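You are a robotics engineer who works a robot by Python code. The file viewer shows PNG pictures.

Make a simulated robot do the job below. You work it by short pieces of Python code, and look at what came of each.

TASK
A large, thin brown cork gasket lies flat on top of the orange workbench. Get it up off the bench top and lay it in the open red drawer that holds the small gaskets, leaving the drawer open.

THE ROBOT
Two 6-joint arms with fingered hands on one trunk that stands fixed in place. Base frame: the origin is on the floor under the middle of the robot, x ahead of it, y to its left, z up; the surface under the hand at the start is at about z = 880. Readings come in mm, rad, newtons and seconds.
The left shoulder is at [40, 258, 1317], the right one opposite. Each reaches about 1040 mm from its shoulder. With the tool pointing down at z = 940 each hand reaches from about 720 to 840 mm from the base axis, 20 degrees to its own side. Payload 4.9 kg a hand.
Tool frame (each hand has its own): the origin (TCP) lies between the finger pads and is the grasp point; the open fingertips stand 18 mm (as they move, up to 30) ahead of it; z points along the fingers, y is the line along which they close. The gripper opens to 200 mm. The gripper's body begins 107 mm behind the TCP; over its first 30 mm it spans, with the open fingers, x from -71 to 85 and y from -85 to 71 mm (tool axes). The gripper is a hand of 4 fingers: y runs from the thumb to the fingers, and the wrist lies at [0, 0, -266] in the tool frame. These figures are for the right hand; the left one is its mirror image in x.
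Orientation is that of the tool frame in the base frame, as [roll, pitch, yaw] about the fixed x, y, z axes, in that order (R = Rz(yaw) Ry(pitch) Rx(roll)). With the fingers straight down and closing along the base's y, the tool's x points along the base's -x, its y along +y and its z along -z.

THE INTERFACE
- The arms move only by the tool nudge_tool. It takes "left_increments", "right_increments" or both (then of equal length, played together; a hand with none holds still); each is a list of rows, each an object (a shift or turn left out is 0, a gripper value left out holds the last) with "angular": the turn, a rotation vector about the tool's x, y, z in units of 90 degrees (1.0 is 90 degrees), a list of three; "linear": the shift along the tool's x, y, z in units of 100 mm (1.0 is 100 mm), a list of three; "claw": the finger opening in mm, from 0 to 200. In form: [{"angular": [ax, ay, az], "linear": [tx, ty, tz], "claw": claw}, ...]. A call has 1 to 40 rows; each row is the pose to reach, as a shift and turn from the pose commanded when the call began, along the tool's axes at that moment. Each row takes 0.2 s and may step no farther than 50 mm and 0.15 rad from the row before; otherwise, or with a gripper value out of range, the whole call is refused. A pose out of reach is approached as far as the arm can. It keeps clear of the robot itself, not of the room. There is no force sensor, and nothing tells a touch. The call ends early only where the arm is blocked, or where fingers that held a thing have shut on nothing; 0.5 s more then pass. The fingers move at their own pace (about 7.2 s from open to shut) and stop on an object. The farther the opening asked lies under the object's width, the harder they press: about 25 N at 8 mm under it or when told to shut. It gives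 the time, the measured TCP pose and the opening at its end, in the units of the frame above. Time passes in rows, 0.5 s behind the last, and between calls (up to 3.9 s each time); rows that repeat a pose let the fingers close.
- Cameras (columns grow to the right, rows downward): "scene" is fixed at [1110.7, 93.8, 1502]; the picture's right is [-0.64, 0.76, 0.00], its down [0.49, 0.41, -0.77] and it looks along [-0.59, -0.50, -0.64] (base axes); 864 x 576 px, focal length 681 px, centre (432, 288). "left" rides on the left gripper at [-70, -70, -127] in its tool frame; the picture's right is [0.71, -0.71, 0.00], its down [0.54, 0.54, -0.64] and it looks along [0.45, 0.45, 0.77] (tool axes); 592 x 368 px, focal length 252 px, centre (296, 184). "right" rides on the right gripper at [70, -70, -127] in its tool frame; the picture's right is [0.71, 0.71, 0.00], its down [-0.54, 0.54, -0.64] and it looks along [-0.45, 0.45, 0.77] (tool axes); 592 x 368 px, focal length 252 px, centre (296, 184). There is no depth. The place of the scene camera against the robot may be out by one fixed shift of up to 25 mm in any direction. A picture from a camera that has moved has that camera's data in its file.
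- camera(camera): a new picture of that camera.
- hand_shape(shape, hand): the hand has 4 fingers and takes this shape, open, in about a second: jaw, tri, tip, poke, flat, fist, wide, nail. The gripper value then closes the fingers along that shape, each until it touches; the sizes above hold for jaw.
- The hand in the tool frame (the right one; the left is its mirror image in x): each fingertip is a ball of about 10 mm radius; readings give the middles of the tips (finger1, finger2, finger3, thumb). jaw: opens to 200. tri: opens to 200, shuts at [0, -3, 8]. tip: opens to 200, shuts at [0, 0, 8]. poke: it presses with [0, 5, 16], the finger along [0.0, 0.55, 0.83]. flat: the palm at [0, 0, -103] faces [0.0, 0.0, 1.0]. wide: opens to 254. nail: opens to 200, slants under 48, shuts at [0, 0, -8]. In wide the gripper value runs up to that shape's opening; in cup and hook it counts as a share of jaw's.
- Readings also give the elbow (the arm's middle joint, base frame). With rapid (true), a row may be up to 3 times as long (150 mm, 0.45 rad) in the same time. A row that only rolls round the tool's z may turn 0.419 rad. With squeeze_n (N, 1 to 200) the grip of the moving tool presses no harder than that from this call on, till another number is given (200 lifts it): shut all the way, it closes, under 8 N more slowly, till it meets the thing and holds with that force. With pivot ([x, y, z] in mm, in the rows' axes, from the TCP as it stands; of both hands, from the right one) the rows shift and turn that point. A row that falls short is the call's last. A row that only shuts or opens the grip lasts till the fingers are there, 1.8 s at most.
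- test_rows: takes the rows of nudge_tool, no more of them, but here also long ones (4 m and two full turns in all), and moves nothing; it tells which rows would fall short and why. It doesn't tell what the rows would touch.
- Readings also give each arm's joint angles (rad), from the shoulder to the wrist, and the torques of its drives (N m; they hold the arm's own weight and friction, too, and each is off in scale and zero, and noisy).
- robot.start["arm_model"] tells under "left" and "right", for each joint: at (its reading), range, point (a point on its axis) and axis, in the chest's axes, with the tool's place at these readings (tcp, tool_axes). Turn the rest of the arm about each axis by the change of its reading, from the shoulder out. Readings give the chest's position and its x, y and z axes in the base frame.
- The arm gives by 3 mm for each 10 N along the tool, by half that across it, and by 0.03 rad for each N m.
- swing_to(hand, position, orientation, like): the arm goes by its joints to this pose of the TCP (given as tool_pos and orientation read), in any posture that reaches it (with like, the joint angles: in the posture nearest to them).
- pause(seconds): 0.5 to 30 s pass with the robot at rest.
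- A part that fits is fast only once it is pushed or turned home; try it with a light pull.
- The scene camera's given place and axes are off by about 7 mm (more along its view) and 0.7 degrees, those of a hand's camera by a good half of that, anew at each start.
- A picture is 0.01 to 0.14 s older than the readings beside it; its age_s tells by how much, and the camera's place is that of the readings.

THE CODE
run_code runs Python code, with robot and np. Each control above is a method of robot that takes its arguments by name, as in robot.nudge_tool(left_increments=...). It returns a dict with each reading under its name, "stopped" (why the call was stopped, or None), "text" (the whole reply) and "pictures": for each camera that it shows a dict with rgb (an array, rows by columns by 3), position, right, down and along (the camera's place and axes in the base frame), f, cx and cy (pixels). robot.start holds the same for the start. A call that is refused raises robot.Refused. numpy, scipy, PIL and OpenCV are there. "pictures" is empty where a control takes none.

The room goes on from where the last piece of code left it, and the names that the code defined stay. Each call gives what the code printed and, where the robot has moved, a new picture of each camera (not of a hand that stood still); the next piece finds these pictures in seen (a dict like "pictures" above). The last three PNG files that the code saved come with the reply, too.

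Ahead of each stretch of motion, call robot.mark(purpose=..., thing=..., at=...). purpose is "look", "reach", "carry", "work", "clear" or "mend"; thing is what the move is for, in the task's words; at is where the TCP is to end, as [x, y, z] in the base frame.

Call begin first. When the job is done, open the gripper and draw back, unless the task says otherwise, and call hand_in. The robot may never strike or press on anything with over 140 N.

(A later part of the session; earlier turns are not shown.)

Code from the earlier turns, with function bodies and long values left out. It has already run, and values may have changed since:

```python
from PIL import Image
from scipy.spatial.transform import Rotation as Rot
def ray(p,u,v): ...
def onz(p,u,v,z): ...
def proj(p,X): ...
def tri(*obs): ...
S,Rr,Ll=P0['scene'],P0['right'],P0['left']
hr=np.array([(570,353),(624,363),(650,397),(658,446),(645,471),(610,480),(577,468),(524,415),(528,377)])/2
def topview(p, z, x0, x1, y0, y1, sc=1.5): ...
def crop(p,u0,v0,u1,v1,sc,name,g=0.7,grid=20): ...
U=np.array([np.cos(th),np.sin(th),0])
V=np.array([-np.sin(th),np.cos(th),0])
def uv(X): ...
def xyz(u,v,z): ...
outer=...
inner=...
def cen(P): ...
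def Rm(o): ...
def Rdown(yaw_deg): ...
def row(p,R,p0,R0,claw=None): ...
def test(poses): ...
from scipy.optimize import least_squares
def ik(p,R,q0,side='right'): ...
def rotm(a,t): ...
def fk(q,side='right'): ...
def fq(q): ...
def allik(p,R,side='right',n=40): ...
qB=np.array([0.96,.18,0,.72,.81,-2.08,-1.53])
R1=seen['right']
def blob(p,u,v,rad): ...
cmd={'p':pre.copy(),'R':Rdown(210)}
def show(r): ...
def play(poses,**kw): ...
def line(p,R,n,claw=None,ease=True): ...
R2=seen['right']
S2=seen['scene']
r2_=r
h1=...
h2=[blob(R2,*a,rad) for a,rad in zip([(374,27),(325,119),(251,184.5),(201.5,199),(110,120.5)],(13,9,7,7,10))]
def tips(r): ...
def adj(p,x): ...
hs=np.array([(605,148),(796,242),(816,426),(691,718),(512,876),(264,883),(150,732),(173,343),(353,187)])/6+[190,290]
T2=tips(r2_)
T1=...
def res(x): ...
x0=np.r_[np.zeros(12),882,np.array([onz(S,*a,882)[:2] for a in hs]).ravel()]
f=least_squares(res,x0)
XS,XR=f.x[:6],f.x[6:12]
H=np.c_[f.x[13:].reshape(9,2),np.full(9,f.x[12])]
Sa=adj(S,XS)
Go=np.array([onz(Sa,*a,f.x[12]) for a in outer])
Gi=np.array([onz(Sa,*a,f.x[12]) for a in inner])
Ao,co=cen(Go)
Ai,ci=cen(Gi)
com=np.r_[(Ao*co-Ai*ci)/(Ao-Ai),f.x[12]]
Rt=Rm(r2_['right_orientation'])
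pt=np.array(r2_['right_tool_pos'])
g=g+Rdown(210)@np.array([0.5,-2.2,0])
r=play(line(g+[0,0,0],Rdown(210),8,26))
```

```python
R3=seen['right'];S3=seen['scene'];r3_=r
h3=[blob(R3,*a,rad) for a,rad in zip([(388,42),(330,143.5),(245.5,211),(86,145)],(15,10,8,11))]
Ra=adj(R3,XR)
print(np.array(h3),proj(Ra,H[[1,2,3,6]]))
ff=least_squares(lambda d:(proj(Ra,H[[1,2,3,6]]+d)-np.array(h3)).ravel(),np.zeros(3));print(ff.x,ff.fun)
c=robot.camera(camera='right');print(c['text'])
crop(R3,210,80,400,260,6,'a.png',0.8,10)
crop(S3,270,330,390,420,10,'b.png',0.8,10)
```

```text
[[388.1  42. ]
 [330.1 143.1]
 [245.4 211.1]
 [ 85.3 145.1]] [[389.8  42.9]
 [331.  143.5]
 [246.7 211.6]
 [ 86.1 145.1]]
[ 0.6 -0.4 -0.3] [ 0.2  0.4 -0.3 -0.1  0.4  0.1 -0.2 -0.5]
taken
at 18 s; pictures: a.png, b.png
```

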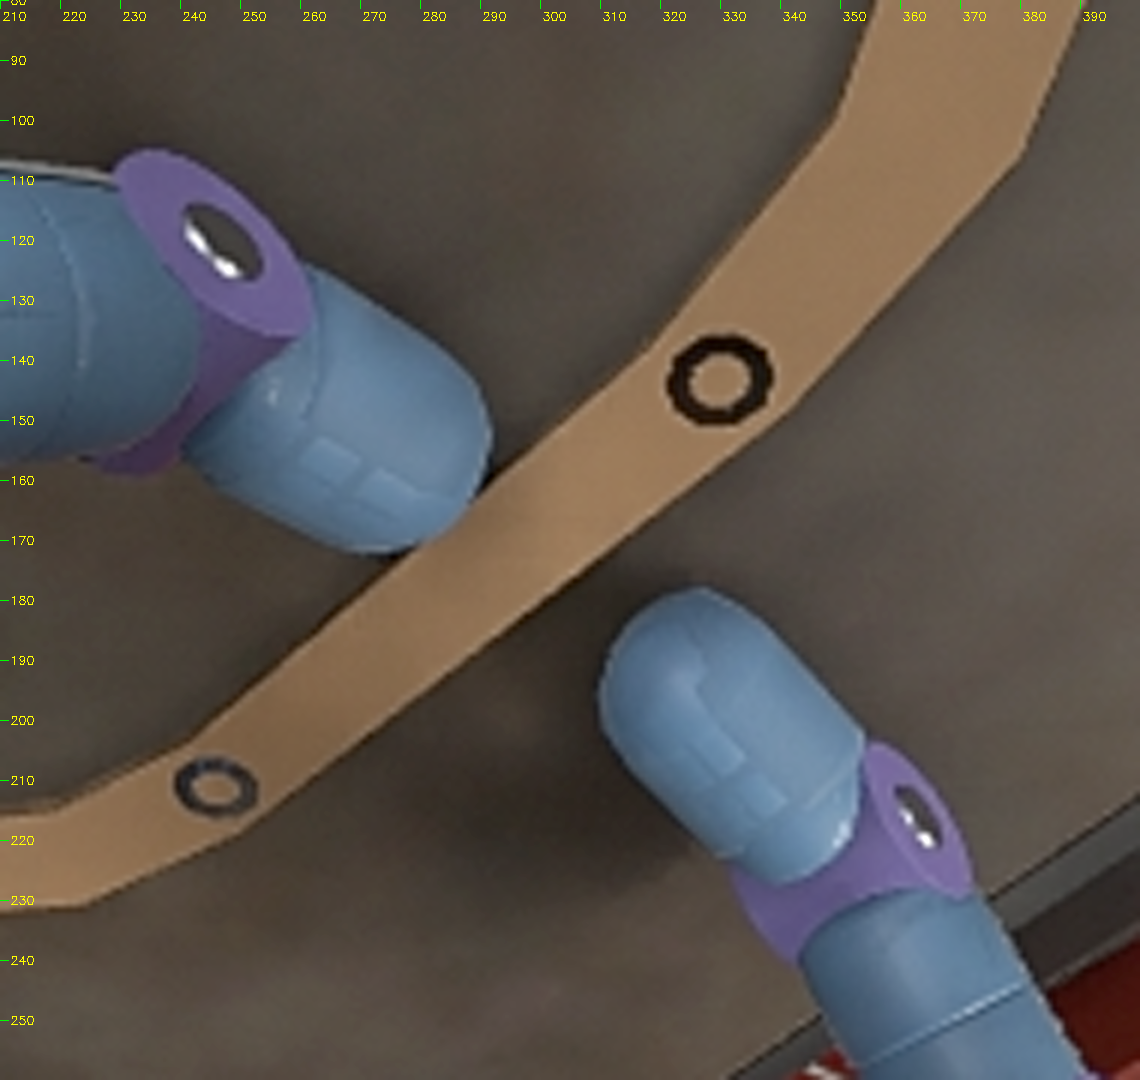

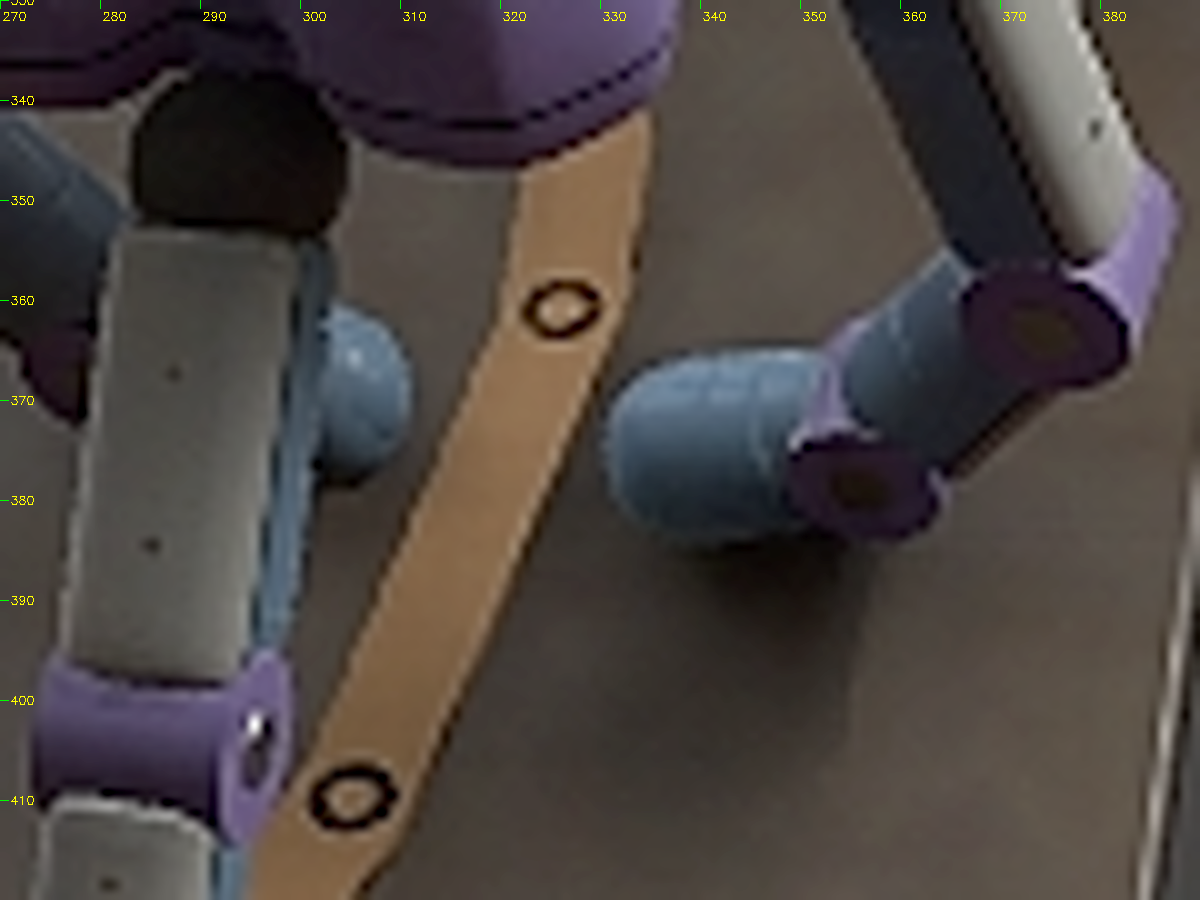

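```python
robot.mark(purpose='reach',thing='large cork gasket',at=(g+[0,0,-2]).tolist())
r=play(line(g+[0,0,-2],Rdown(210),1,26))
if r['right_tool_pos'][2]>880.2 or r['right_joint torques'][0]<31.5:
    r=play([(cmd['p'],cmd['R'],0)],squeeze_n=5)
```

```text
stopped None t 18.9
  right_tool_pos [750.6, -386.9, 882.4]
  right_orientation [-3.139, -0.001, -2.616]
  right_width 25.8
  right_fingertips [[145.9, -0.1, -12.8], [0.5, 21.9, -7.7], [-145.8, 0.5, -13.3], [-0.7, -22.3, -8.0]]
  right_joint angles [0.948, 0.188, 0.0, 0.742, 0.824, -2.094, -1.522]
  right_joint torques [32.12, 2.74, -0.74, 11.33, -0.05, 0.24, -0.13]
stopped None t 20.5
  right_tool_pos [751.1, -386.9, 882.2]
  right_orientation [3.141, 0.003, -2.615]
  right_width 10.7
  right_fingertips [[139.6, 0.4, -6.2], [-0.1, 13.5, -8.3], [-138.8, 0.5, -7.1], [0.6, -14.2, -9.1]]
  right_joint angles [0.948, 0.188, 0.0, 0.74, 0.82, -2.093, -1.524]
  right_joint torques [31.5, 3.43, -0.65, 11.3, 0.08, -0.1, -0.12]
at 20 s; pictures: scene, right
```

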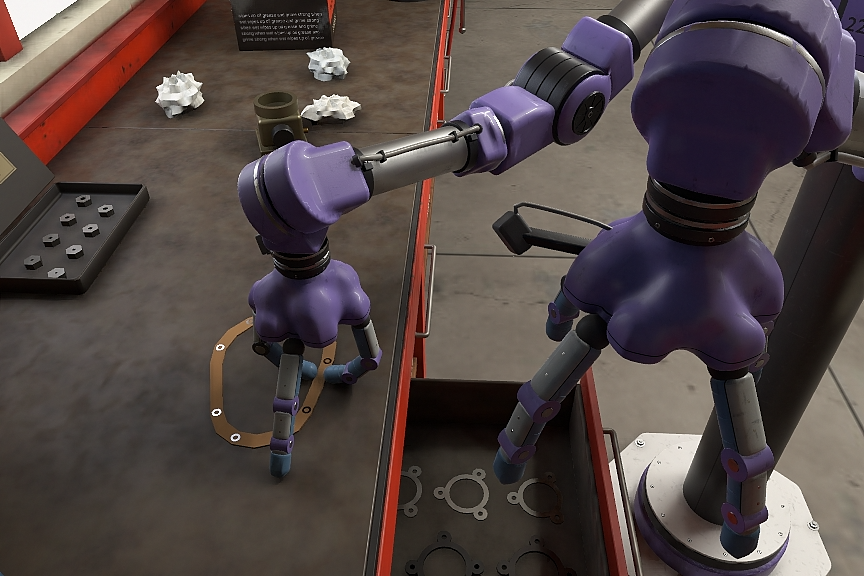

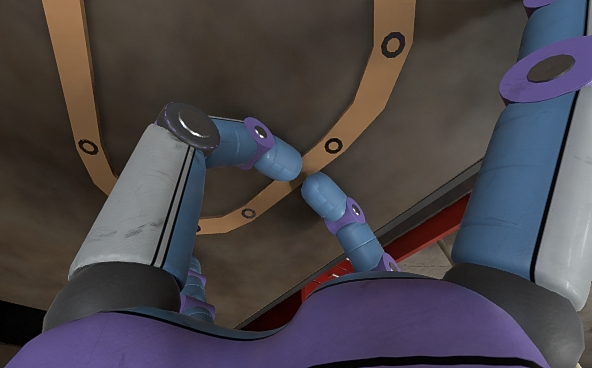

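```python
robot.mark(purpose='carry',thing='large cork gasket',at=(g+[0,0,38]).tolist())
r=play(line(g+[0,0,38],Rdown(210),5,None,ease=False))
```

```text
stopped None t 21.9
  right_tool_pos [751.6, -385.4, 918.8]
  right_orientation [3.14, 0.001, -2.615]
  right_width 10.6
  right_fingertips [[121.8, 0.1, 4.3], [-0.1, 13.5, -8.3], [-121.1, 0.0, 3.3], [0.6, -14.2, -9.1]]
  right_joint angles [0.965, 0.19, 0.0, 0.803, 0.899, -2.222, -1.442]
  right_joint torques [35.86, 3.59, -0.47, 13.01, 0.07, -0.17, -0.1]
at 22 s; pictures: scene, right
```

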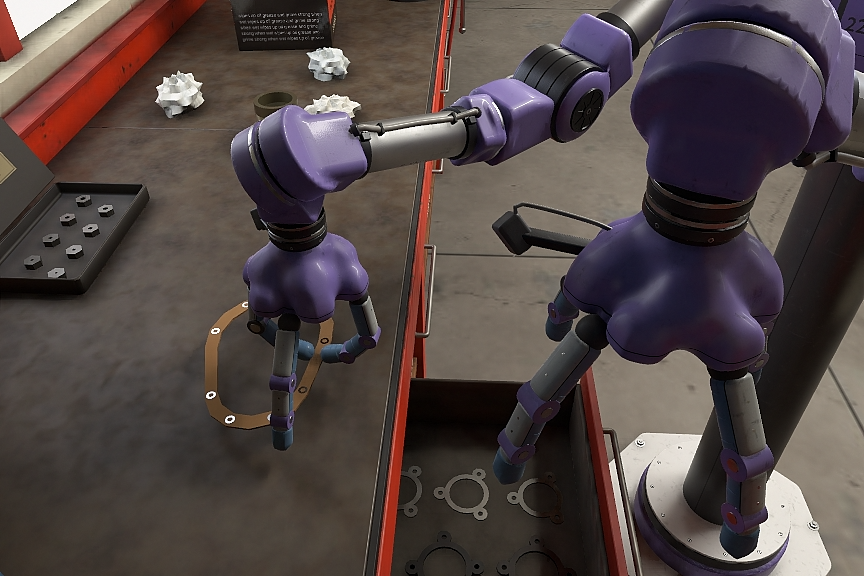

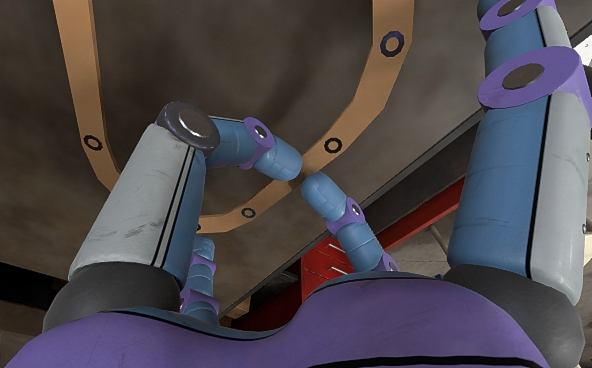

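```python
r4_=r
R4=robot.camera(camera='right')['pictures']['right'];S4=robot.camera(camera='scene')['pictures']['scene']
crop(R4,0,0,592,368,2,'a.png',0.8,0)
crop(S4,190,270,410,470,5,'b.png',0.8,10)
t=robot.test_rows(right_increments=[row(p,R,cmd['p'],cmd['R']) for p,R in [(xyz(50,100,918),Rdown(214)),(xyz(55,190,905),Rdown(215)),(xyz(37,195,800),Rdown(215)),(xyz(37,190,580),Rdown(215))]]);print(t['text'])
```

```text
right hand would fall short: row 2, 3, 4 (row 2: the arm would meet the robot's body; short by 22.0 mm and 0.0 rad; another posture of the arm reaches the last pose)
right fingertips at the last pose, as now bent (base frame): [[504.0, -219.0, 576.0], [595.0, -138.0, 589.0], [702.0, -80.0, 577.0], [611.0, -161.0, 589.0]]
at 22 s; pictures: scene, a.png, b.png
```

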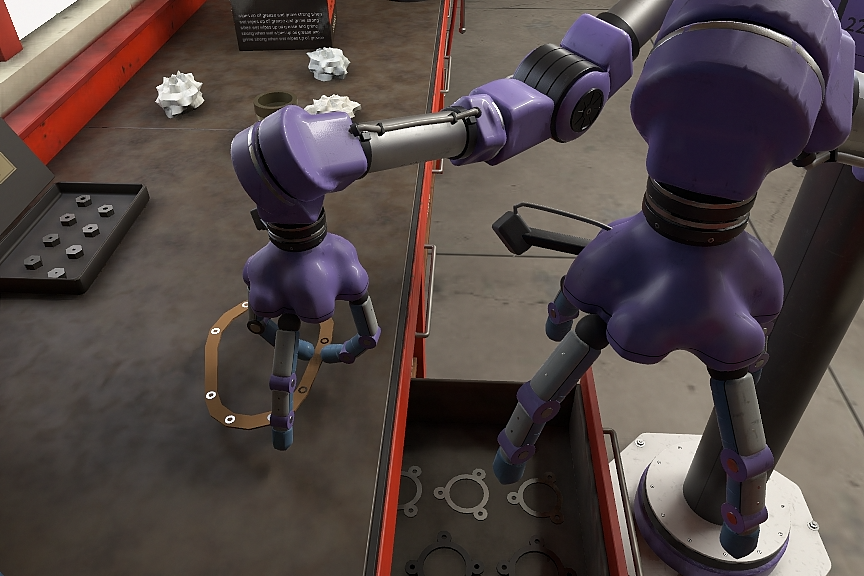

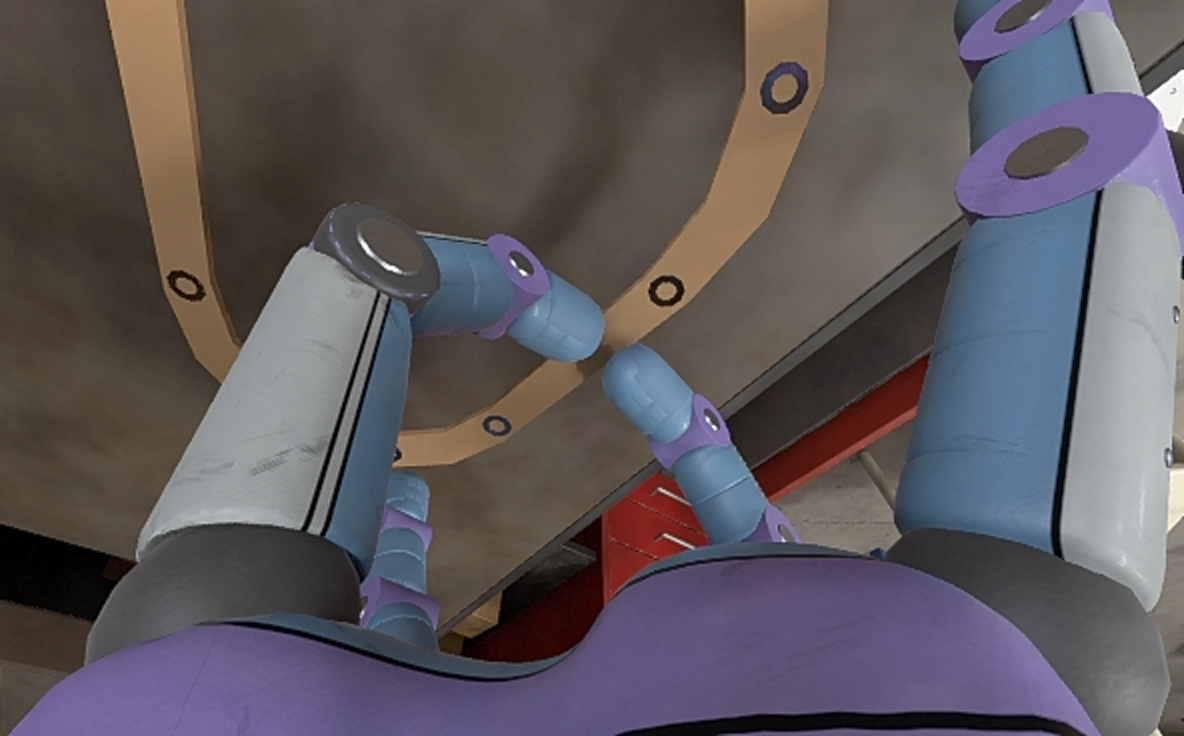

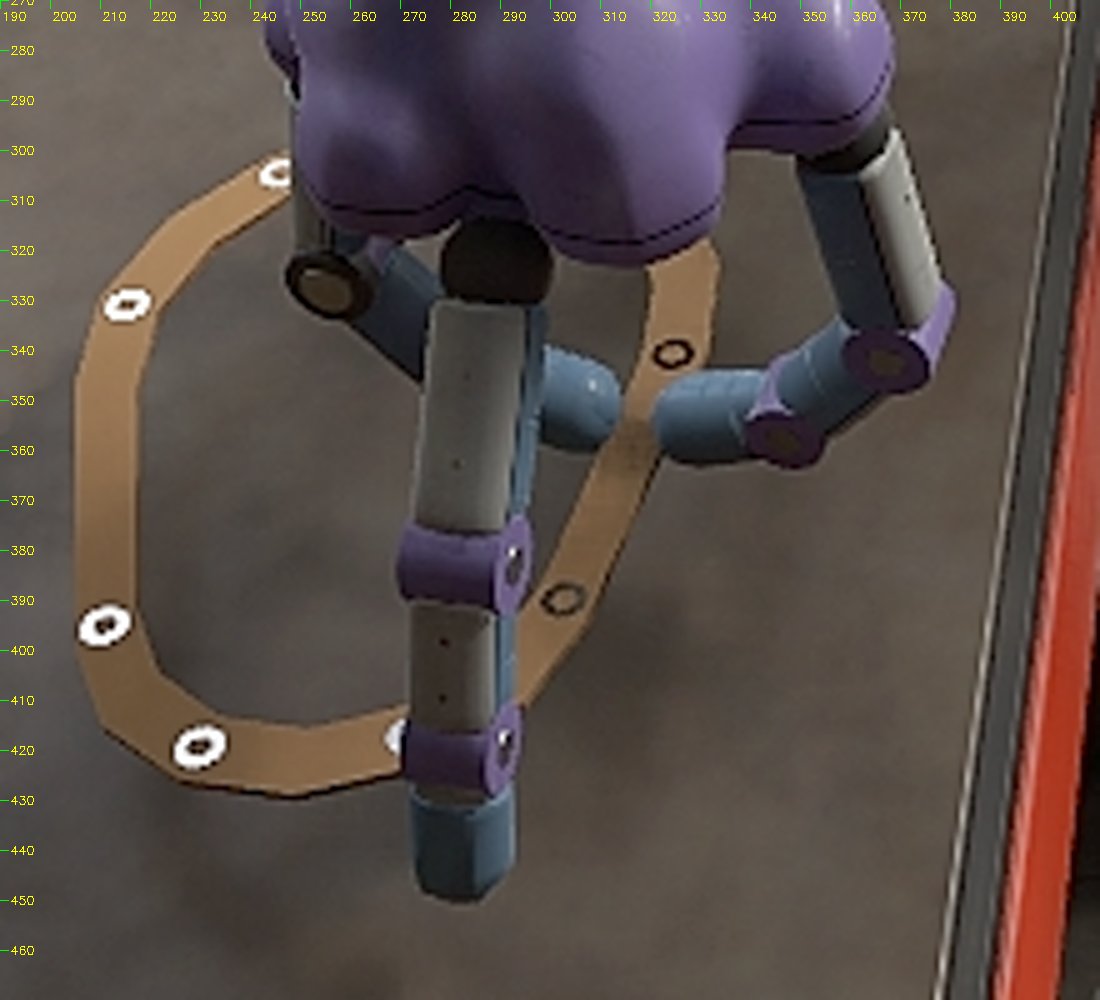

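```python
Sa=adj(S,XS);R0a=adj(Rr,XR);R4a=adj(R4,XR)
for a,b in [((479,473.6),(381.5,93.5)),((549.8,476.8),(422.8,80.5)),((514,498),(402,101.3)),((444,537),(368.3,133.2)),((537,541),(414,120.5))]:
    X,e=tri((Sa,*a),(R0a,*b));print(uv(X),e)
print('edge',[uv(onz(Sa,*a,881)) for a in [(401.3,291.7),(377.8,469.2),(364,575)]],uv(onz(R0a,326.3,11.7,881)),uv(onz(R0a,372,226.7,881)))
print('apron',[uv(onz(Sa,404,440,z)) for z in (860,820,780)],[uv(onz(R0a,349.2,79.2,z)) for z in (860,820,780)])
for z in (670,680): print('rim',uv(onz(Sa,411,379,z)),uv(onz(Sa,577,385,z)),uv(onz(R0a,348,78.5,z)),uv(onz(R0a,446,46,z)),uv(onz(R0a,373,203,z)),uv(onz(R0a,451,185,z)))
# gasket pose in hand
h4=[blob(R4,*a,rad) for a,rad in zip([(392.3,43.7),(333,145.3),(248.3,212.7),(93,142.7)],(15,10,8,11))]
s4=np.array([(673,353),(563,599),(200,747),(105,625),(127,305)])/5+[190,270]
pt=np.array(r4_['right_tool_pos']);Rt=Rm(r4_['right_orientation'])
def mv(x,P): return (P-g)@Rot.from_rotvec(x[3:]).as_matrix().T+g+x[:3]
ff=least_squares(lambda x:np.r_[(proj(R4a,mv(x,H[[1,2,3,6]]))-np.array(h4)).ravel(),(proj(Sa,mv(x,H[[2,3,5,6,7]]))-s4).ravel()],np.zeros(6))
print(ff.x[:3],np.degrees(ff.x[3:]@Rt),ff.fun)
Gt=(mv(ff.x,Go)-pt)@Rt;print(Gt.min(0),Gt.max(0))
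def T(ps):
    t=robot.test_rows(right_increments=[row(p,R,cmd['p'],cmd['R']) for p,R in ps]);return t['text'].split('\n')[0]
for u,v,z in [(10,185,895),(25,185,900),(10,195,890),(35,185,905)]:
    print(u,v,z,T([(xyz(u,100,915),Rdown(210)),(xyz(u,v,z),Rdown(210)),(xyz(u,v+5,800),Rdown(210)),(xyz(25,v,580),Rdown(210))]))
```

```text
[-76.3 120.7 579.3] [1.9, 1.9]
[-76.1 232.9 578.2] [1.5, 1.5]
[-34.4 174.5 578.8] [1.9, 1.9]
[ 37.2  68.1 579.6] [1.4, 1.4]
[ 37.6 204.8 580.6] [2.1, 2.1]
edge [array([-161.8,   -3.4,  881. ]), array([139.1,  -4.2, 881. ]), array([258.3,  -4.3, 881. ])] [-347.5   -1.2  881. ] [112.6  -0.6 881. ]
apron [array([ 82.4,  19.1, 860. ]), array([ 51.2,  15.5, 820. ]), array([ 20. ,  11.9, 780. ])] [array([-243.4,   13.8,  860. ]), array([-229.3,   18. ,  820. ]), array([-215.1,   22.2,  780. ])]
rim [-191.     3.8  670. ] [-189.9  275.7  670. ] [-178.6   31.3  670. ] [-178.5  249.6  670. ] [253.3  34.5 670. ] [253.1 283.1 670. ]
rim [-181.7    4.6  680. ] [-180.6  273.3  680. ] [-182.1   30.3  680. ] [-182.  245.  680.] [242.8  33.5 680. ] [242.6 278.1 680. ]
[-0.3  2.4 37. ] [-2.6  0.4  0.1] [-0.5  0.1 -0.6  0.  -0.2 -0.2  1.3  0.1 -0.2 -0.2  0.  -0.5 -0.3 -0.6 -0.4 -0.7 -0.  -0.7]
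[-116.5 -151.7   -2.4] [111.2   7.6   4.6]
10 185 895 right hand would fall short: row 2, 3, 4 (row 2: the arm would meet the robot's body; short by 15.0 mm and 0.0 rad; another posture of the arm reaches the last pose)
25 185 900 right hand would fall short: row 2, 3, 4 (row 2: the arm would meet the robot's body; short by 16.0 mm and 0.0 rad; another posture of the arm reaches the last pose)
10 195 890 right hand would fall short: row 2, 3, 4 (row 2: the arm would meet the robot's body; short by 27.0 mm and 0.0 rad; another posture of the arm reaches the last pose)
35 185 905 right hand would fall short: row 2, 3, 4 (row 2: the arm would meet the robot's body; short by 16.0 mm and 0.0 rad; another posture of the arm reaches the last pose)
at 22 s; pictures: scene
```

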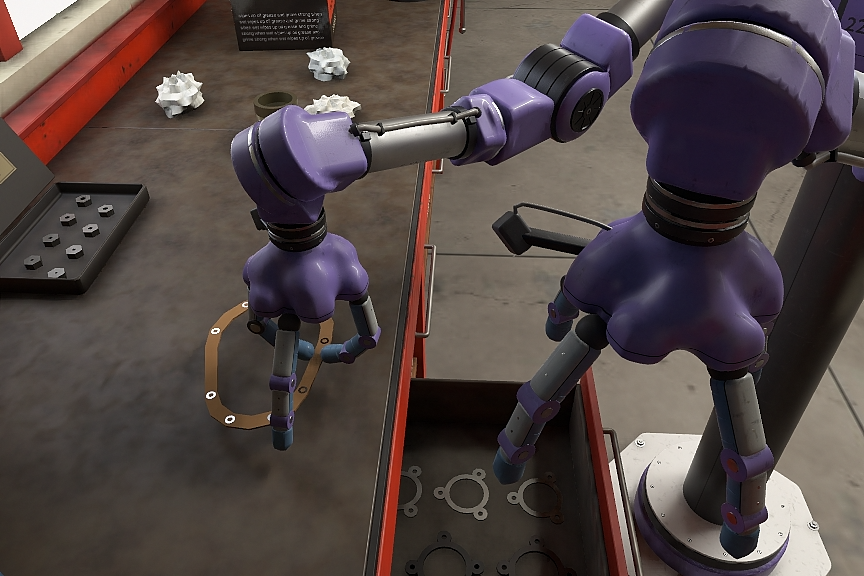

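```python
from scipy.interpolate import PchipInterpolator
def Rlean(deg,dirdeg=70,yaw=210):
    d=np.radians(dirdeg);ax=np.cross([0,0,-1],[np.cos(d),np.sin(d),0])
    return Rot.from_rotvec(ax*np.radians(deg)).as_matrix()@Rdown(yaw)
u0,v0,z0=uv(cmd['p'])
# row, u, v, z, lean
K=np.array([[0,u0,v0,z0,0],[1,u0,v0+5,z0+1,0],[3,u0+2,v0+40,z0+5,0.3],[7,22,70,926,3],[11,28,168,924,7],[14,30,192,905,8],[17,30,194,845,8],[21,28,192,745,6],[25,26,188,655,2],[28,25,185,620,0.2],[29,25,185,617,0]])
sp=PchipInterpolator(K[:,0],K[:,1:])
path=[(xyz(*sp(i)[:3]),Rlean(sp(i)[3]),None) for i in range(1,30)]
q=np.array(r4_['right_joint angles'])
for p,R,_ in path:
    G=np.array([uv(a) for a in Gt@R.T+p]);F=np.array([uv(p+R@np.array(a)) for a in [(122,0,4),(-122,0,4),(0,75,-45),(70,-70,-127)]]);q,e=ik(p,R,q)
    cl=np.hypot(np.clip(G[:,1]-20,0,None),np.clip(G[:,2]-3-881,0,None)).min()
    print(uv(p),'gasket clr %.0f'%cl,'side',F[0],F[1],'knuckle v %.0f cam v %.0f'%(F[2,1],F[3,1]),fq(q),round(e,1))
print(T([(p,R) for p,R,_ in path]+[(xyz(25,185,580),Rdown(210))]))
```

```text
[  8.4 -84.  919. ] gasket clr 30 side [-112.5  -67.4  915. ] [ 129.3 -100.5  915. ] knuckle v -10 cam v -144 [ 0.95  0.19  0.00  0.83  0.92 -2.24 -1.42] 0.0
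[  9. -70. 921.] gasket clr 32 side [-111.8  -53.4  916.9] [129.9 -86.5 917.2] knuckle v 4 cam v -130 [ 0.91  0.18  0.00  0.91  0.96 -2.31 -1.36] 0.0
[ 10.4 -49.  923. ] gasket clr 34 side [-110.5  -32.4  918.5] [131.3 -65.5 919.5] knuckle v 25 cam v -109 [ 0.86  0.16  0.00  1.01  1.01 -2.39 -1.28] 0.0
[ 12.6 -23.4 924.1] gasket clr 34 side [-108.2   -6.8  919. ] [133.5 -39.9 921.3] knuckle v 51 cam v -84 [ 0.81  0.13  0.00  1.11  1.07 -2.47 -1.19] 0.0
[ 15.9   7.8 925.1] gasket clr 34 side [-104.9   24.4  918.9] [136.8  -8.7 923.3] knuckle v 82 cam v -54 [ 0.75  0.10  0.00  1.22  1.14 -2.57 -1.09] 0.0
[ 19.3  40.3 925.7] gasket clr 32 side [-101.3   57.   918.2] [140.3  23.8 925.3] knuckle v 114 cam v -22 [ 0.69  0.06  0.00  1.31  1.20 -2.66 -0.98] 0.0
[ 22.  70. 926.] gasket clr 31 side [-98.6  86.7 917.1] [142.9  53.5 926.9] knuckle v 143 cam v 7 [ 0.65  0.02  0.00  1.40  1.25 -2.74 -0.89] 0.0
[ 23.9  98.2 925.9] gasket clr 28 side [-96.6 115.  915.4] [144.8  81.7 928.4] knuckle v 171 cam v 34 [ 0.60 -0.03  0.00  1.47  1.30 -2.81 -0.81] 0.0
[ 25.5 126.5 925.5] gasket clr 25 side [-94.7 143.5 913.1] [146.4 110.  929.9] knuckle v 199 cam v 61 [ 0.56 -0.07  0.00  1.54  1.32 -2.86 -0.75] 1.0
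[ 26.9 151.1 924.9] gasket clr 22 side [-93.1 168.2 910.7] [147.7 134.5 931.1] knuckle v 223 cam v 84 [ 0.51 -0.12  0.00  1.60  1.30 -2.86 -0.74] 4.0
[ 28. 168. 924.] gasket clr 21 side [-91.9 185.2 908.6] [148.7 151.3 931.4] knuckle v 239 cam v 100 [ 0.48 -0.15  0.00  1.63  1.27 -2.86 -0.74] 5.0
[ 28.9 179.2 920.8] gasket clr 22 side [-90.8 196.4 904.7] [149.6 162.5 929. ] knuckle v 250 cam v 111 [ 0.46 -0.17  0.00  1.65  1.26 -2.86 -0.74] 3.6
[ 29.7 187.8 914. ] gasket clr 24 side [-90.  205.2 897.3] [150.3 171.1 922.8] knuckle v 259 cam v 119 [ 0.45 -0.19  0.00  1.66  1.24 -2.86 -0.75] 0.0
[ 30. 192. 905.] gasket clr 26 side [-89.6 209.3 888. ] [150.6 175.3 914. ] knuckle v 263 cam v 123 [ 0.43 -0.20  0.00  1.66  1.17 -2.79 -0.82] 0.0
[ 30.  193.1 890.1] gasket clr 27 side [-89.6 210.4 873.1] [150.6 176.3 899.1] knuckle v 264 cam v 124 [ 0.41 -0.19  0.00  1.65  1.08 -2.69 -0.91] 0.0
[ 30.  193.8 868.2] gasket clr 28 side [-89.6 211.1 851.3] [150.6 177.  877.3] knuckle v 264 cam v 125 [ 0.39 -0.19  0.00  1.62  0.99 -2.57 -1.01] 0.0
[ 30. 194. 845.] gasket clr 28 side [-89.6 211.3 828. ] [150.6 177.3 854. ] knuckle v 265 cam v 125 [ 0.37 -0.19  0.00  1.59  0.91 -2.46 -1.09] 0.0
[ 29.8 193.8 821.4] gasket clr 28 side [-89.9 211.1 804.7] [150.4 177.1 830.1] knuckle v 265 cam v 125 [ 0.35 -0.18  0.00  1.56  0.84 -2.36 -1.17] 0.0
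[ 29.2 193.3 795.8] gasket clr 28 side [-90.5 210.6 779.9] [149.9 176.6 803.8] knuckle v 264 cam v 125 [ 0.34 -0.18  0.00  1.51  0.77 -2.26 -1.24] 0.0
[ 28.6 192.7 769.8] gasket clr 27 side [-91.3 209.8 754.9] [149.3 176.  776.7] knuckle v 264 cam v 125 [ 0.33 -0.17  0.00  1.46  0.70 -2.17 -1.29] 0.0
[ 28. 192. 745.] gasket clr 26 side [-92.1 209.1 731.3] [148.8 175.4 750.8] knuckle v 264 cam v 125 [ 0.32 -0.17  0.00  1.40  0.64 -2.08 -1.34] 0.0
[ 27.5 191.2 720.5] gasket clr 25 side [-92.8 208.1 708.1] [148.3 174.6 724.8] knuckle v 263 cam v 125 [ 0.32 -0.17  0.00  1.34  0.59 -2.00 -1.39] 0.0
[ 26.9 190.2 695.7] gasket clr 24 side [-93.5 207.  685.2] [147.9 173.6 698.3] knuckle v 263 cam v 126 [ 0.33 -0.16  0.00  1.27  0.53 -1.92 -1.42] 0.0
[ 26.4 189.1 673.1] gasket clr 23 side [-94.2 205.8 664.4] [147.4 172.5 673.9] knuckle v 262 cam v 126 [ 0.34 -0.16  0.00  1.19  0.48 -1.84 -1.45] 0.0
[ 26. 188. 655.] gasket clr 22 side [-94.7 204.7 647.7] [146.9 171.5 654.3] knuckle v 261 cam v 126 [ 0.36 -0.16  0.00  1.13  0.43 -1.78 -1.47] 0.0
[ 25.6 186.8 640.2] gasket clr 20 side [-95.2 203.4 634.1] [146.5 170.3 638.2] knuckle v 261 cam v 125 [ 0.37 -0.16  0.00  1.07  0.40 -1.73 -1.49] 0.0
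[ 25.2 185.6 627.6] gasket clr 19 side [-95.7 202.1 622.6] [146.1 169.  624.7] knuckle v 260 cam v 125 [ 0.39 -0.16  0.00  1.02  0.37 -1.69 -1.50] 0.0
[ 25. 185. 620.] gasket clr 18 side [-95.9 201.6 615.7] [145.9 168.4 616.3] knuckle v 259 cam v 125 [ 0.40 -0.16  0.00  0.98  0.36 -1.66 -1.51] 0.0
[ 25. 185. 617.] gasket clr 18 side [-95.9 201.6 613. ] [145.9 168.4 613. ] knuckle v 259 cam v 125 [ 0.40 -0.16  0.00  0.97  0.35 -1.65 -1.51] 0.0
right hand would fall short: row 10, 11, 12, 15, 16, 17, 18, 19, 20, 21, 22, 23, 24, 25, 26, 27, 28, 29, 30 (row 10: joint 5 at its end (1 is at the shoulder); short by 13.0 mm and 0.017 rad; another posture of the arm reaches the last pose)
at 22 s; pictures: scene
```

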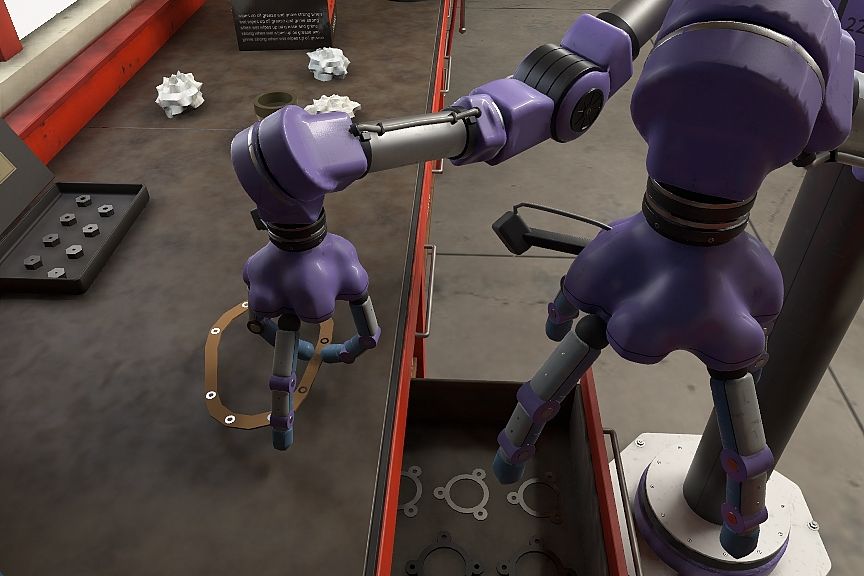

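```python
import re
for z in (880,800,720,650,585):
    for u in (0,40,80):
        tx=T([(xyz(u,40,900),Rdown(210)),(xyz(u,60,max(z,650)),Rdown(210)),(xyz(u,100,z),Rdown(210)),(xyz(u,230,z),Rdown(210))])
        m=re.search(r'\(row (\d+): (.*?); short by ([\d.]+)',tx)
        if m and m.group(1)=='4':
            v=230-float(m.group(3));q,e=ik(xyz(u,v,z),Rdown(210),qB);print(z,u,'vmax',v,m.group(2),fq(q),fk(q)[2][3])
        else: print(z,u,tx)
```

```text
880 0 vmax 172.0 the arm would meet the robot's body [ 0.41 -0.19  0.00  1.63  1.03 -2.79 -0.88] [ 215.3 -187.7  994.1]
880 40 vmax 170.0 the arm would meet the robot's body [ 0.50 -0.22  0.00  1.49  0.89 -2.64 -0.98] [ 241.4 -177.  1012.4]
880 80 vmax 154.0 the arm would meet the other arm [ 0.61 -0.21  0.00  1.31  0.79 -2.50 -1.06] [ 275.7 -179.8 1037.4]
800 0 vmax 172.0 the arm would meet the robot's body [ 0.34 -0.17  0.00  1.52  0.72 -2.37 -1.20] [ 194.3 -195.3  982.1]
800 40 vmax 170.0 the arm would meet the robot's body [ 0.44 -0.20  0.00  1.38  0.65 -2.29 -1.22] [ 224.3 -184.8  999.9]
800 80 vmax 129.0 the arm would meet the other arm [ 0.61 -0.15  0.00  1.12  0.62 -2.15 -1.28] [ 277.4 -202.  1033.6]
720 0 vmax 177.0 the arm would meet the robot's body [ 0.31 -0.16  0.00  1.36  0.55 -2.06 -1.37] [ 182.8 -200.   976.1]
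720 40 vmax 178.0 the arm would meet the robot's body [ 0.41 -0.19  0.00  1.22  0.49 -2.00 -1.37] [ 214.6 -188.5  993.6]
720 80 vmax 184.0 the arm would meet the robot's body [ 0.51 -0.22  0.00  1.06  0.43 -1.92 -1.37] [ 245.4 -176.7 1015.2]
650 0 vmax 189.0 the arm would meet the robot's body [ 0.30 -0.16  0.00  1.20  0.42 -1.82 -1.47] [ 180.4 -200.3  975.1]
650 40 vmax 192.0 the arm would meet the robot's body [ 0.41 -0.19  0.00  1.04  0.37 -1.75 -1.46] [ 214.8 -188.8  993.6]
650 80 right hand would fall short: row 2, 4 (row 2: the arm is stretched; short by 26.0 mm and 0.0 rad; no clear posture reaches the last pose from here; it does with the tool turned by [0.244, -0.07, 0.0] rad about the base axes)
585 0 vmax 203.0 the arm would meet the robot's body [ 0.33 -0.16  0.00  0.99  0.31 -1.58 -1.54] [ 189.5 -200.2  979. ]
585 40 right hand would fall short: row 3, 4 (row 3: joint 3 at its end (1 is at the shoulder); short by 10.0 mm and 0.0 rad; no clear posture reaches the last pose from here; it does with the tool turned by [0.244, -0.07, 0.0] rad about the base axes)
585 80 right hand would fall short: row 2, 3, 4 (row 2: the arm is stretched; short by 26.0 mm and 0.0 rad; another posture of the arm reaches the last pose)
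at 22 s; pictures: scene
```

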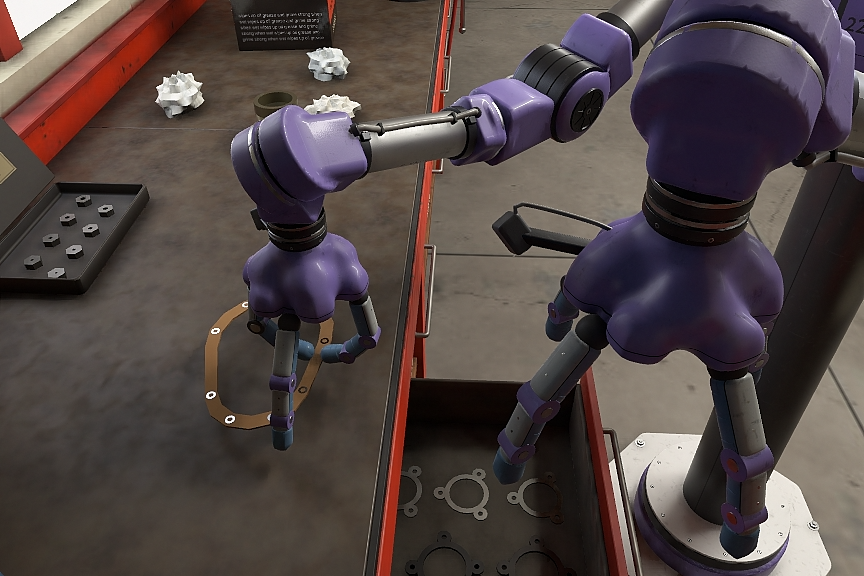

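```python
K=np.array([[0,u0,v0,z0,0],[1,u0+0.5,v0+5,z0,0],[3,u0+5,v0+40,z0,0],[7,25,70,918,0.8],[11,36,166,917,4.5],[14,38,190,900,6.2],[17,36,191,845,6.4],[21,32,190,745,5.5],[25,27,186,655,1.8],[28,25,183,620,0.2],[29,25,183,617,0]])
sp=PchipInterpolator(K[:,0],K[:,1:])
path=[(xyz(*sp(i)[:3]),Rlean(sp(i)[3],125),None) for i in range(1,30)]
cl=[]
for p,R,_ in path:
    G=np.array([uv(a) for a in Gt@R.T+p]);cl.append(np.hypot(np.clip(G[:,1]-20,0,None),np.clip(G[:,2]-3-881,0,None)).min())
print(np.array(cl))
tx=T([(p,R) for p,R,_ in path]+[(xyz(25,183,575),Rdown(210))]);print(tx)
if 'fall short' not in tx and min(cl)>14:
    robot.mark(purpose='carry',thing='large cork gasket',at=xyz(25,183,583).tolist())
    r=play(path)
```

```text
[29.4 29.4 29.4 29.3 28.8 28.2 27.4 25.7 22.8 19.6 16.8 16.9 21.2 24.8 25.4 25.7 25.9 25.7 25.5 25.  24.5 23.7 22.4 20.9 19.6 18.3 17.  16.4 16.4]
right hand would fall short: row 9, 10, 11, 12, 13, 14, 15 (row 9: joint 5 at its end (1 is at the shoulder); short by 10.0 mm and 0.0 rad; another posture of the arm reaches the last pose)
at 22 s; pictures: scene
```

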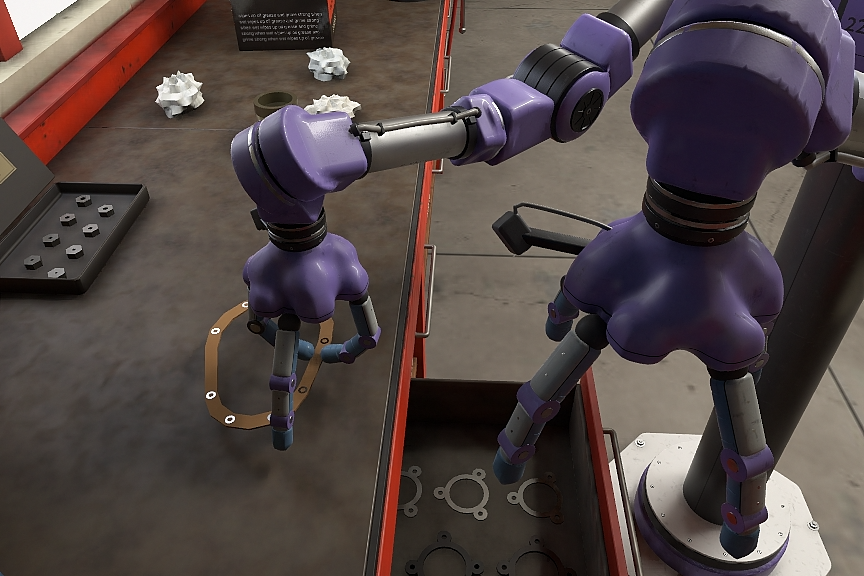

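```python
def Rl2(lu,lv,yaw=210):
    d=np.radians(lu)*U+np.radians(lv)*V
    return Rot.from_rotvec(np.cross([0,0,-1],d)).as_matrix()@Rdown(yaw)
K=np.array([[0,u0,v0,z0,0,0],[1,u0+1,v0+5,z0,0,0],[3,u0+10,v0+40,z0+1,0.6,0],[7,52,70,920,3.8,0.8],[11,78,166,920,6.8,4.3],[14,80,190,902,7,6.2],[17,70,191,845,6,6.4],[21,48,190,745,3,5.5],[25,30,186,655,0.7,1.8],[28,25,183,620,0,0.2],[29,25,183,617,0,0]])
sp=PchipInterpolator(K[:,0],K[:,1:])
path=[(xyz(*sp(i)[:3]),Rl2(*sp(i)[3:]),None) for i in range(1,30)]
cl=[];q=np.array(r4_['right_joint angles']);q6=[]
for p,R,_ in path:
    G=np.array([uv(a) for a in Gt@R.T+p]);cl.append(np.hypot(np.clip(G[:,1]-20,0,None),np.clip(G[:,2]-3-881,0,None)).min());q,e=ik(p,R,q);q6.append(q[5])
print(np.array(cl),fq(q6))
tx=T([(p,R) for p,R,_ in path]+[(xyz(25,183,575),Rdown(210))]);print(tx)
if 'fall short' not in tx and min(cl)>14:
    robot.mark(purpose='carry',thing='large cork gasket',at=xyz(25,183,583).tolist())
    r=play(path)
```

```text
[29.4 29.7 29.9 29.5 28.2 26.4 24.3 21.5 17.9 15.1 14.9 15.7 21.1 25.1 25.7 26.  26.1 26.  25.7 25.2 24.7 23.8 22.4 20.9 19.6 18.3 17.  16.4 16.4] [-2.24 -2.28 -2.34 -2.40 -2.46 -2.52 -2.56 -2.59 -2.61 -2.63 -2.65 -2.66 -2.64 -2.61 -2.55 -2.48 -2.40 -2.33 -2.26 -2.18 -2.10 -2.02 -1.94 -1.86 -1.79 -1.74 -1.69 -1.66 -1.65]
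every row is in reach
stopped None t 28.0
  right_tool_pos [596.7, -162.4, 617.0]
  right_orientation [3.142, 0.001, -2.614]
  right_width 8.6
  right_fingertips [[121.0, -0.1, 2.9], [-0.6, 14.6, -7.7], [-121.1, 0.0, 3.3], [-0.2, -14.5, -8.3]]
  right_joint angles [0.4, -0.155, 0.0, 0.974, 0.351, -1.648, -1.515]
  right_joint torques [24.63, -5.69, -0.33, 13.44, -0.05, 0.04, -0.11]
at 28 s; pictures: scene, right
```

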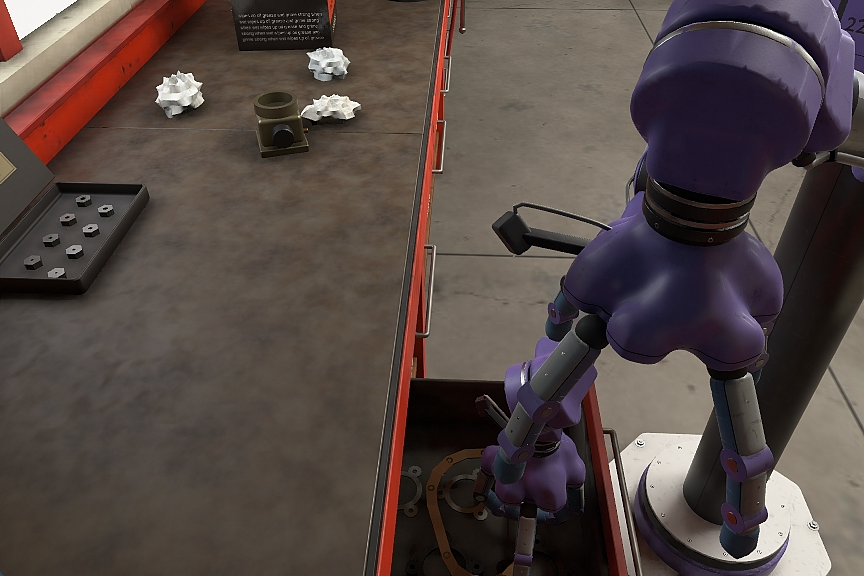

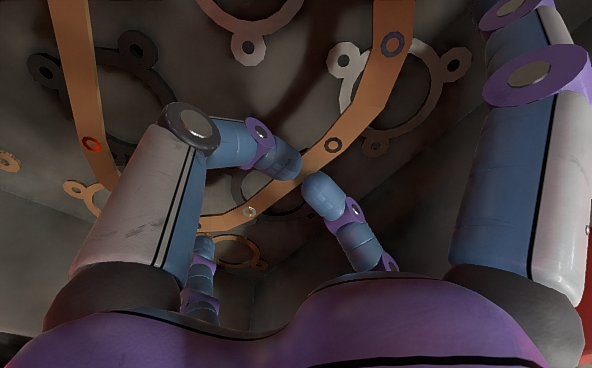

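```python
R5=seen['right'];S5=seen['scene'];R5a=adj(R5,XR);r5_=r
ears=[((549.8,476.8),(453,66)),((514,498),(343.5,60.5)),((480.4,513.8),(248.5,47)),((557.3,517.7),(376,146)),((444,537),(136,50.5)),((412.3,566.8),(47,72))]
for a,b in ears:
    X,e=tri((Sa,*a),(R5a,*b));print(uv(X),e)
im=R5['rgb'].copy()
crop(R5,0,0,592,368,2,'a.png',0.6,0)
Image.fromarray(topview(R5a,579,440,800,-360,0,2.5)).save('b.png')
print(tips(r))
```

```text
[-74.9 230.8 578.2] [0.9, 0.9]
[-34.7 172.5 577.2] [0.4, 0.4]
[ -5.2 120.5 576.8] [0.1, 0.1]
[ -4.4 236.9 575.9] [0.1, 0.1]
[ 37.   66.6 579. ] [0.0, 0.0]
[ 84.9  23.5 577.8] [0.4, 0.4]
[[ 492.2 -223.4  614. ]
 [ 589.9 -149.5  624.7]
 [ 701.3 -101.4  613.8]
 [ 604.2 -174.8  625.3]]
at 28 s; pictures: a.png, b.png
```

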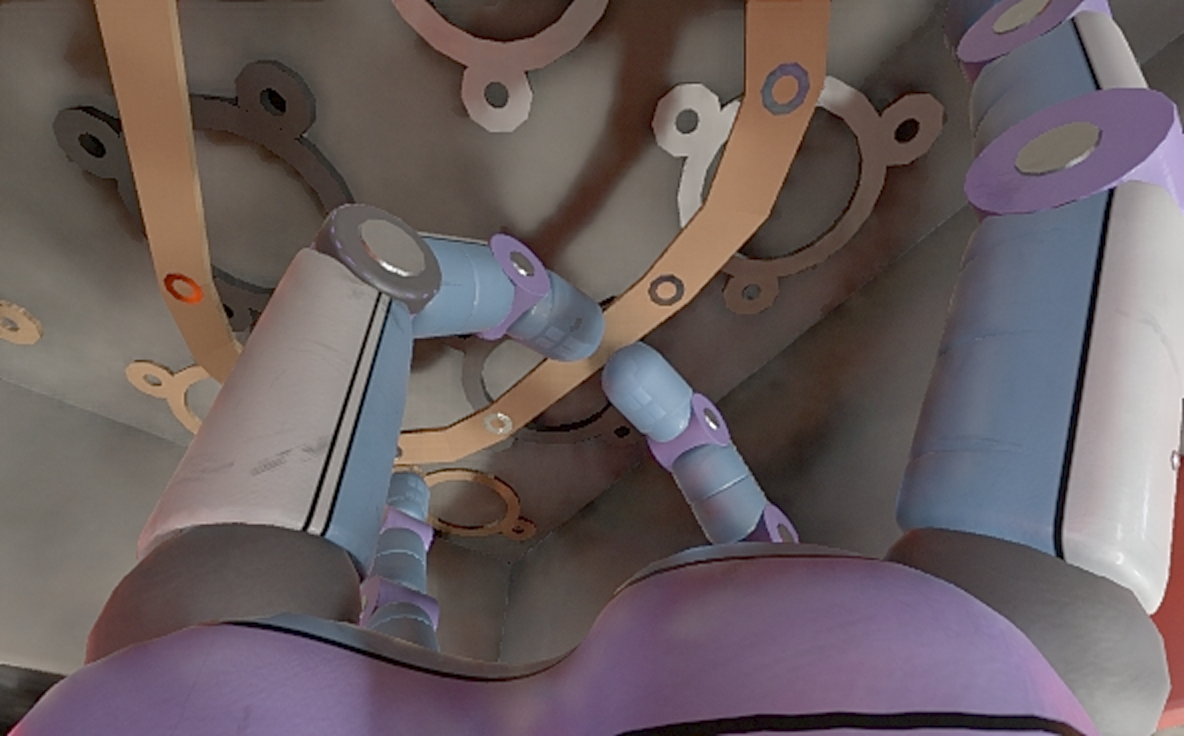

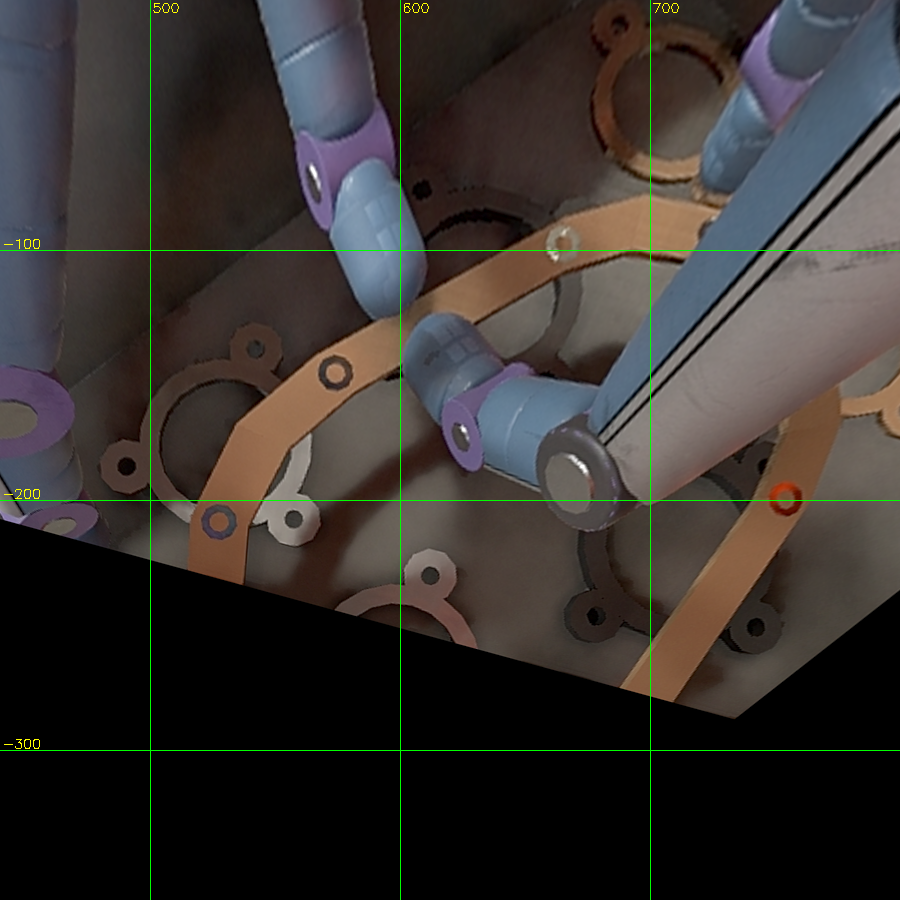

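```python
robot.mark(purpose='carry',thing='large cork gasket',at=xyz(25,183,582).tolist())
p0=cmd['p'].copy()
r=play([(xyz(25,183,z),Rdown(210),None) for z in (614,607,599,592,588,585,583,582)])
```

```text
stopped None t 29.8
  right_tool_pos [597.0, -162.6, 582.4]
  right_orientation [3.142, -0.001, -2.616]
  right_width 8.6
  right_fingertips [[121.0, -0.1, 2.9], [-0.6, 14.6, -7.7], [-121.1, 0.0, 3.3], [-0.2, -14.5, -8.3]]
  right_joint angles [0.447, -0.143, 0.0, 0.815, 0.304, -1.506, -1.555]
  right_joint torques [24.65, -4.04, -0.52, 11.66, 0.0, 0.05, -0.23]
at 30 s; pictures: scene, right
```

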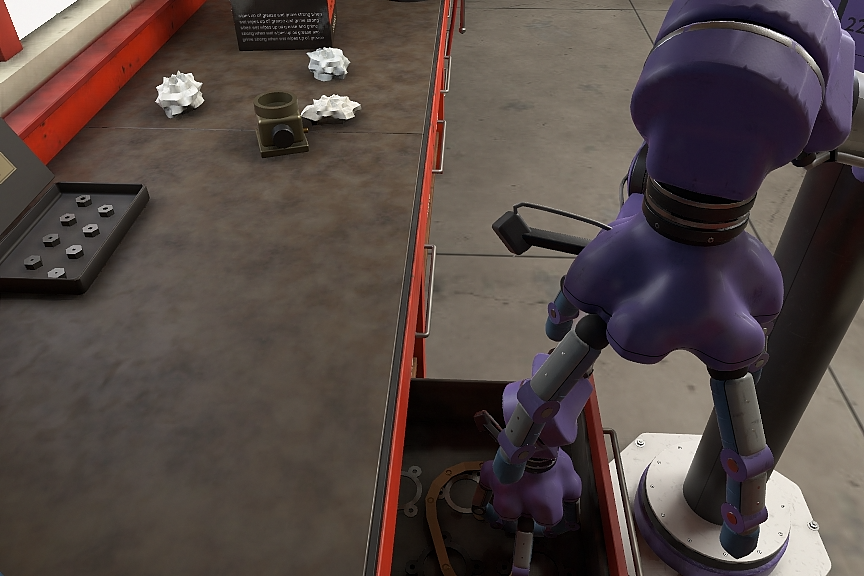

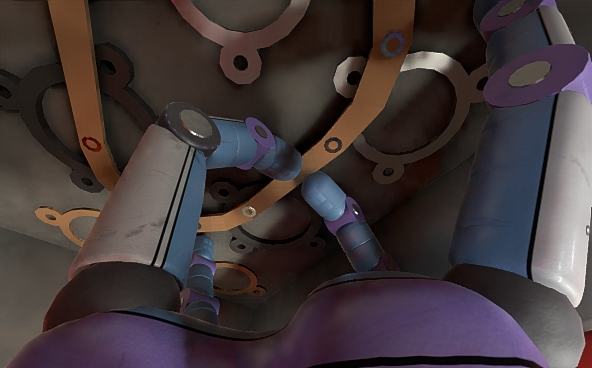

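```python
R6=seen['right'];S6=seen['scene'];R6a=adj(R6,XR)
crop(R5,200,20,480,200,5,'a.png',0.6,10)
crop(R6,200,20,480,200,5,'b.png',0.6,10)
crop(R6,0,0,592,368,2,'c.png',0.55,0)
for a,b,c in [((514,498),(343.5,60.5),(354,77.5)),((480.4,513.8),(248,47.3),(240.7,62.7)),((557.3,517.7),(376,146),(389,172)),((444,537),(136,50.5),(107,68))]:
    X,e=tri((R5a,*b),(R6a,*c));Y,e2=tri((Sa,*a),(R6a,*c));print(uv(X),e,uv(Y),e2)
X,e=tri((R5a,75,188.5),(R6a,47.5,215));print(uv(X),e)
X,e=tri((R5a,260.5,264.5),(R6a,259,291));print(uv(X),e)
```

```text
[-34.9 171.  581. ] [0.1, 0.1] [-34.5 172.5 577.5] [0.3, 0.3]
[ -4.7 120.8 575.8] [0.6, 0.6] [ -5.1 121.  576.9] [0.4, 0.4]
[ -4.4 237.  575.8] [0.0, 0.0] [ -4.4 236.8 576. ] [0.0, 0.0]
[ 42.8  64.  568.5] [1.0, 1.0] [ 37.   67.6 578.2] [1.1, 1.1]
[210.1  46.7 560.3] [0.2, 0.2]
[206.  259.7 565.3] [0.9, 0.9]
at 30 s; pictures: a.png, b.png, c.png
```

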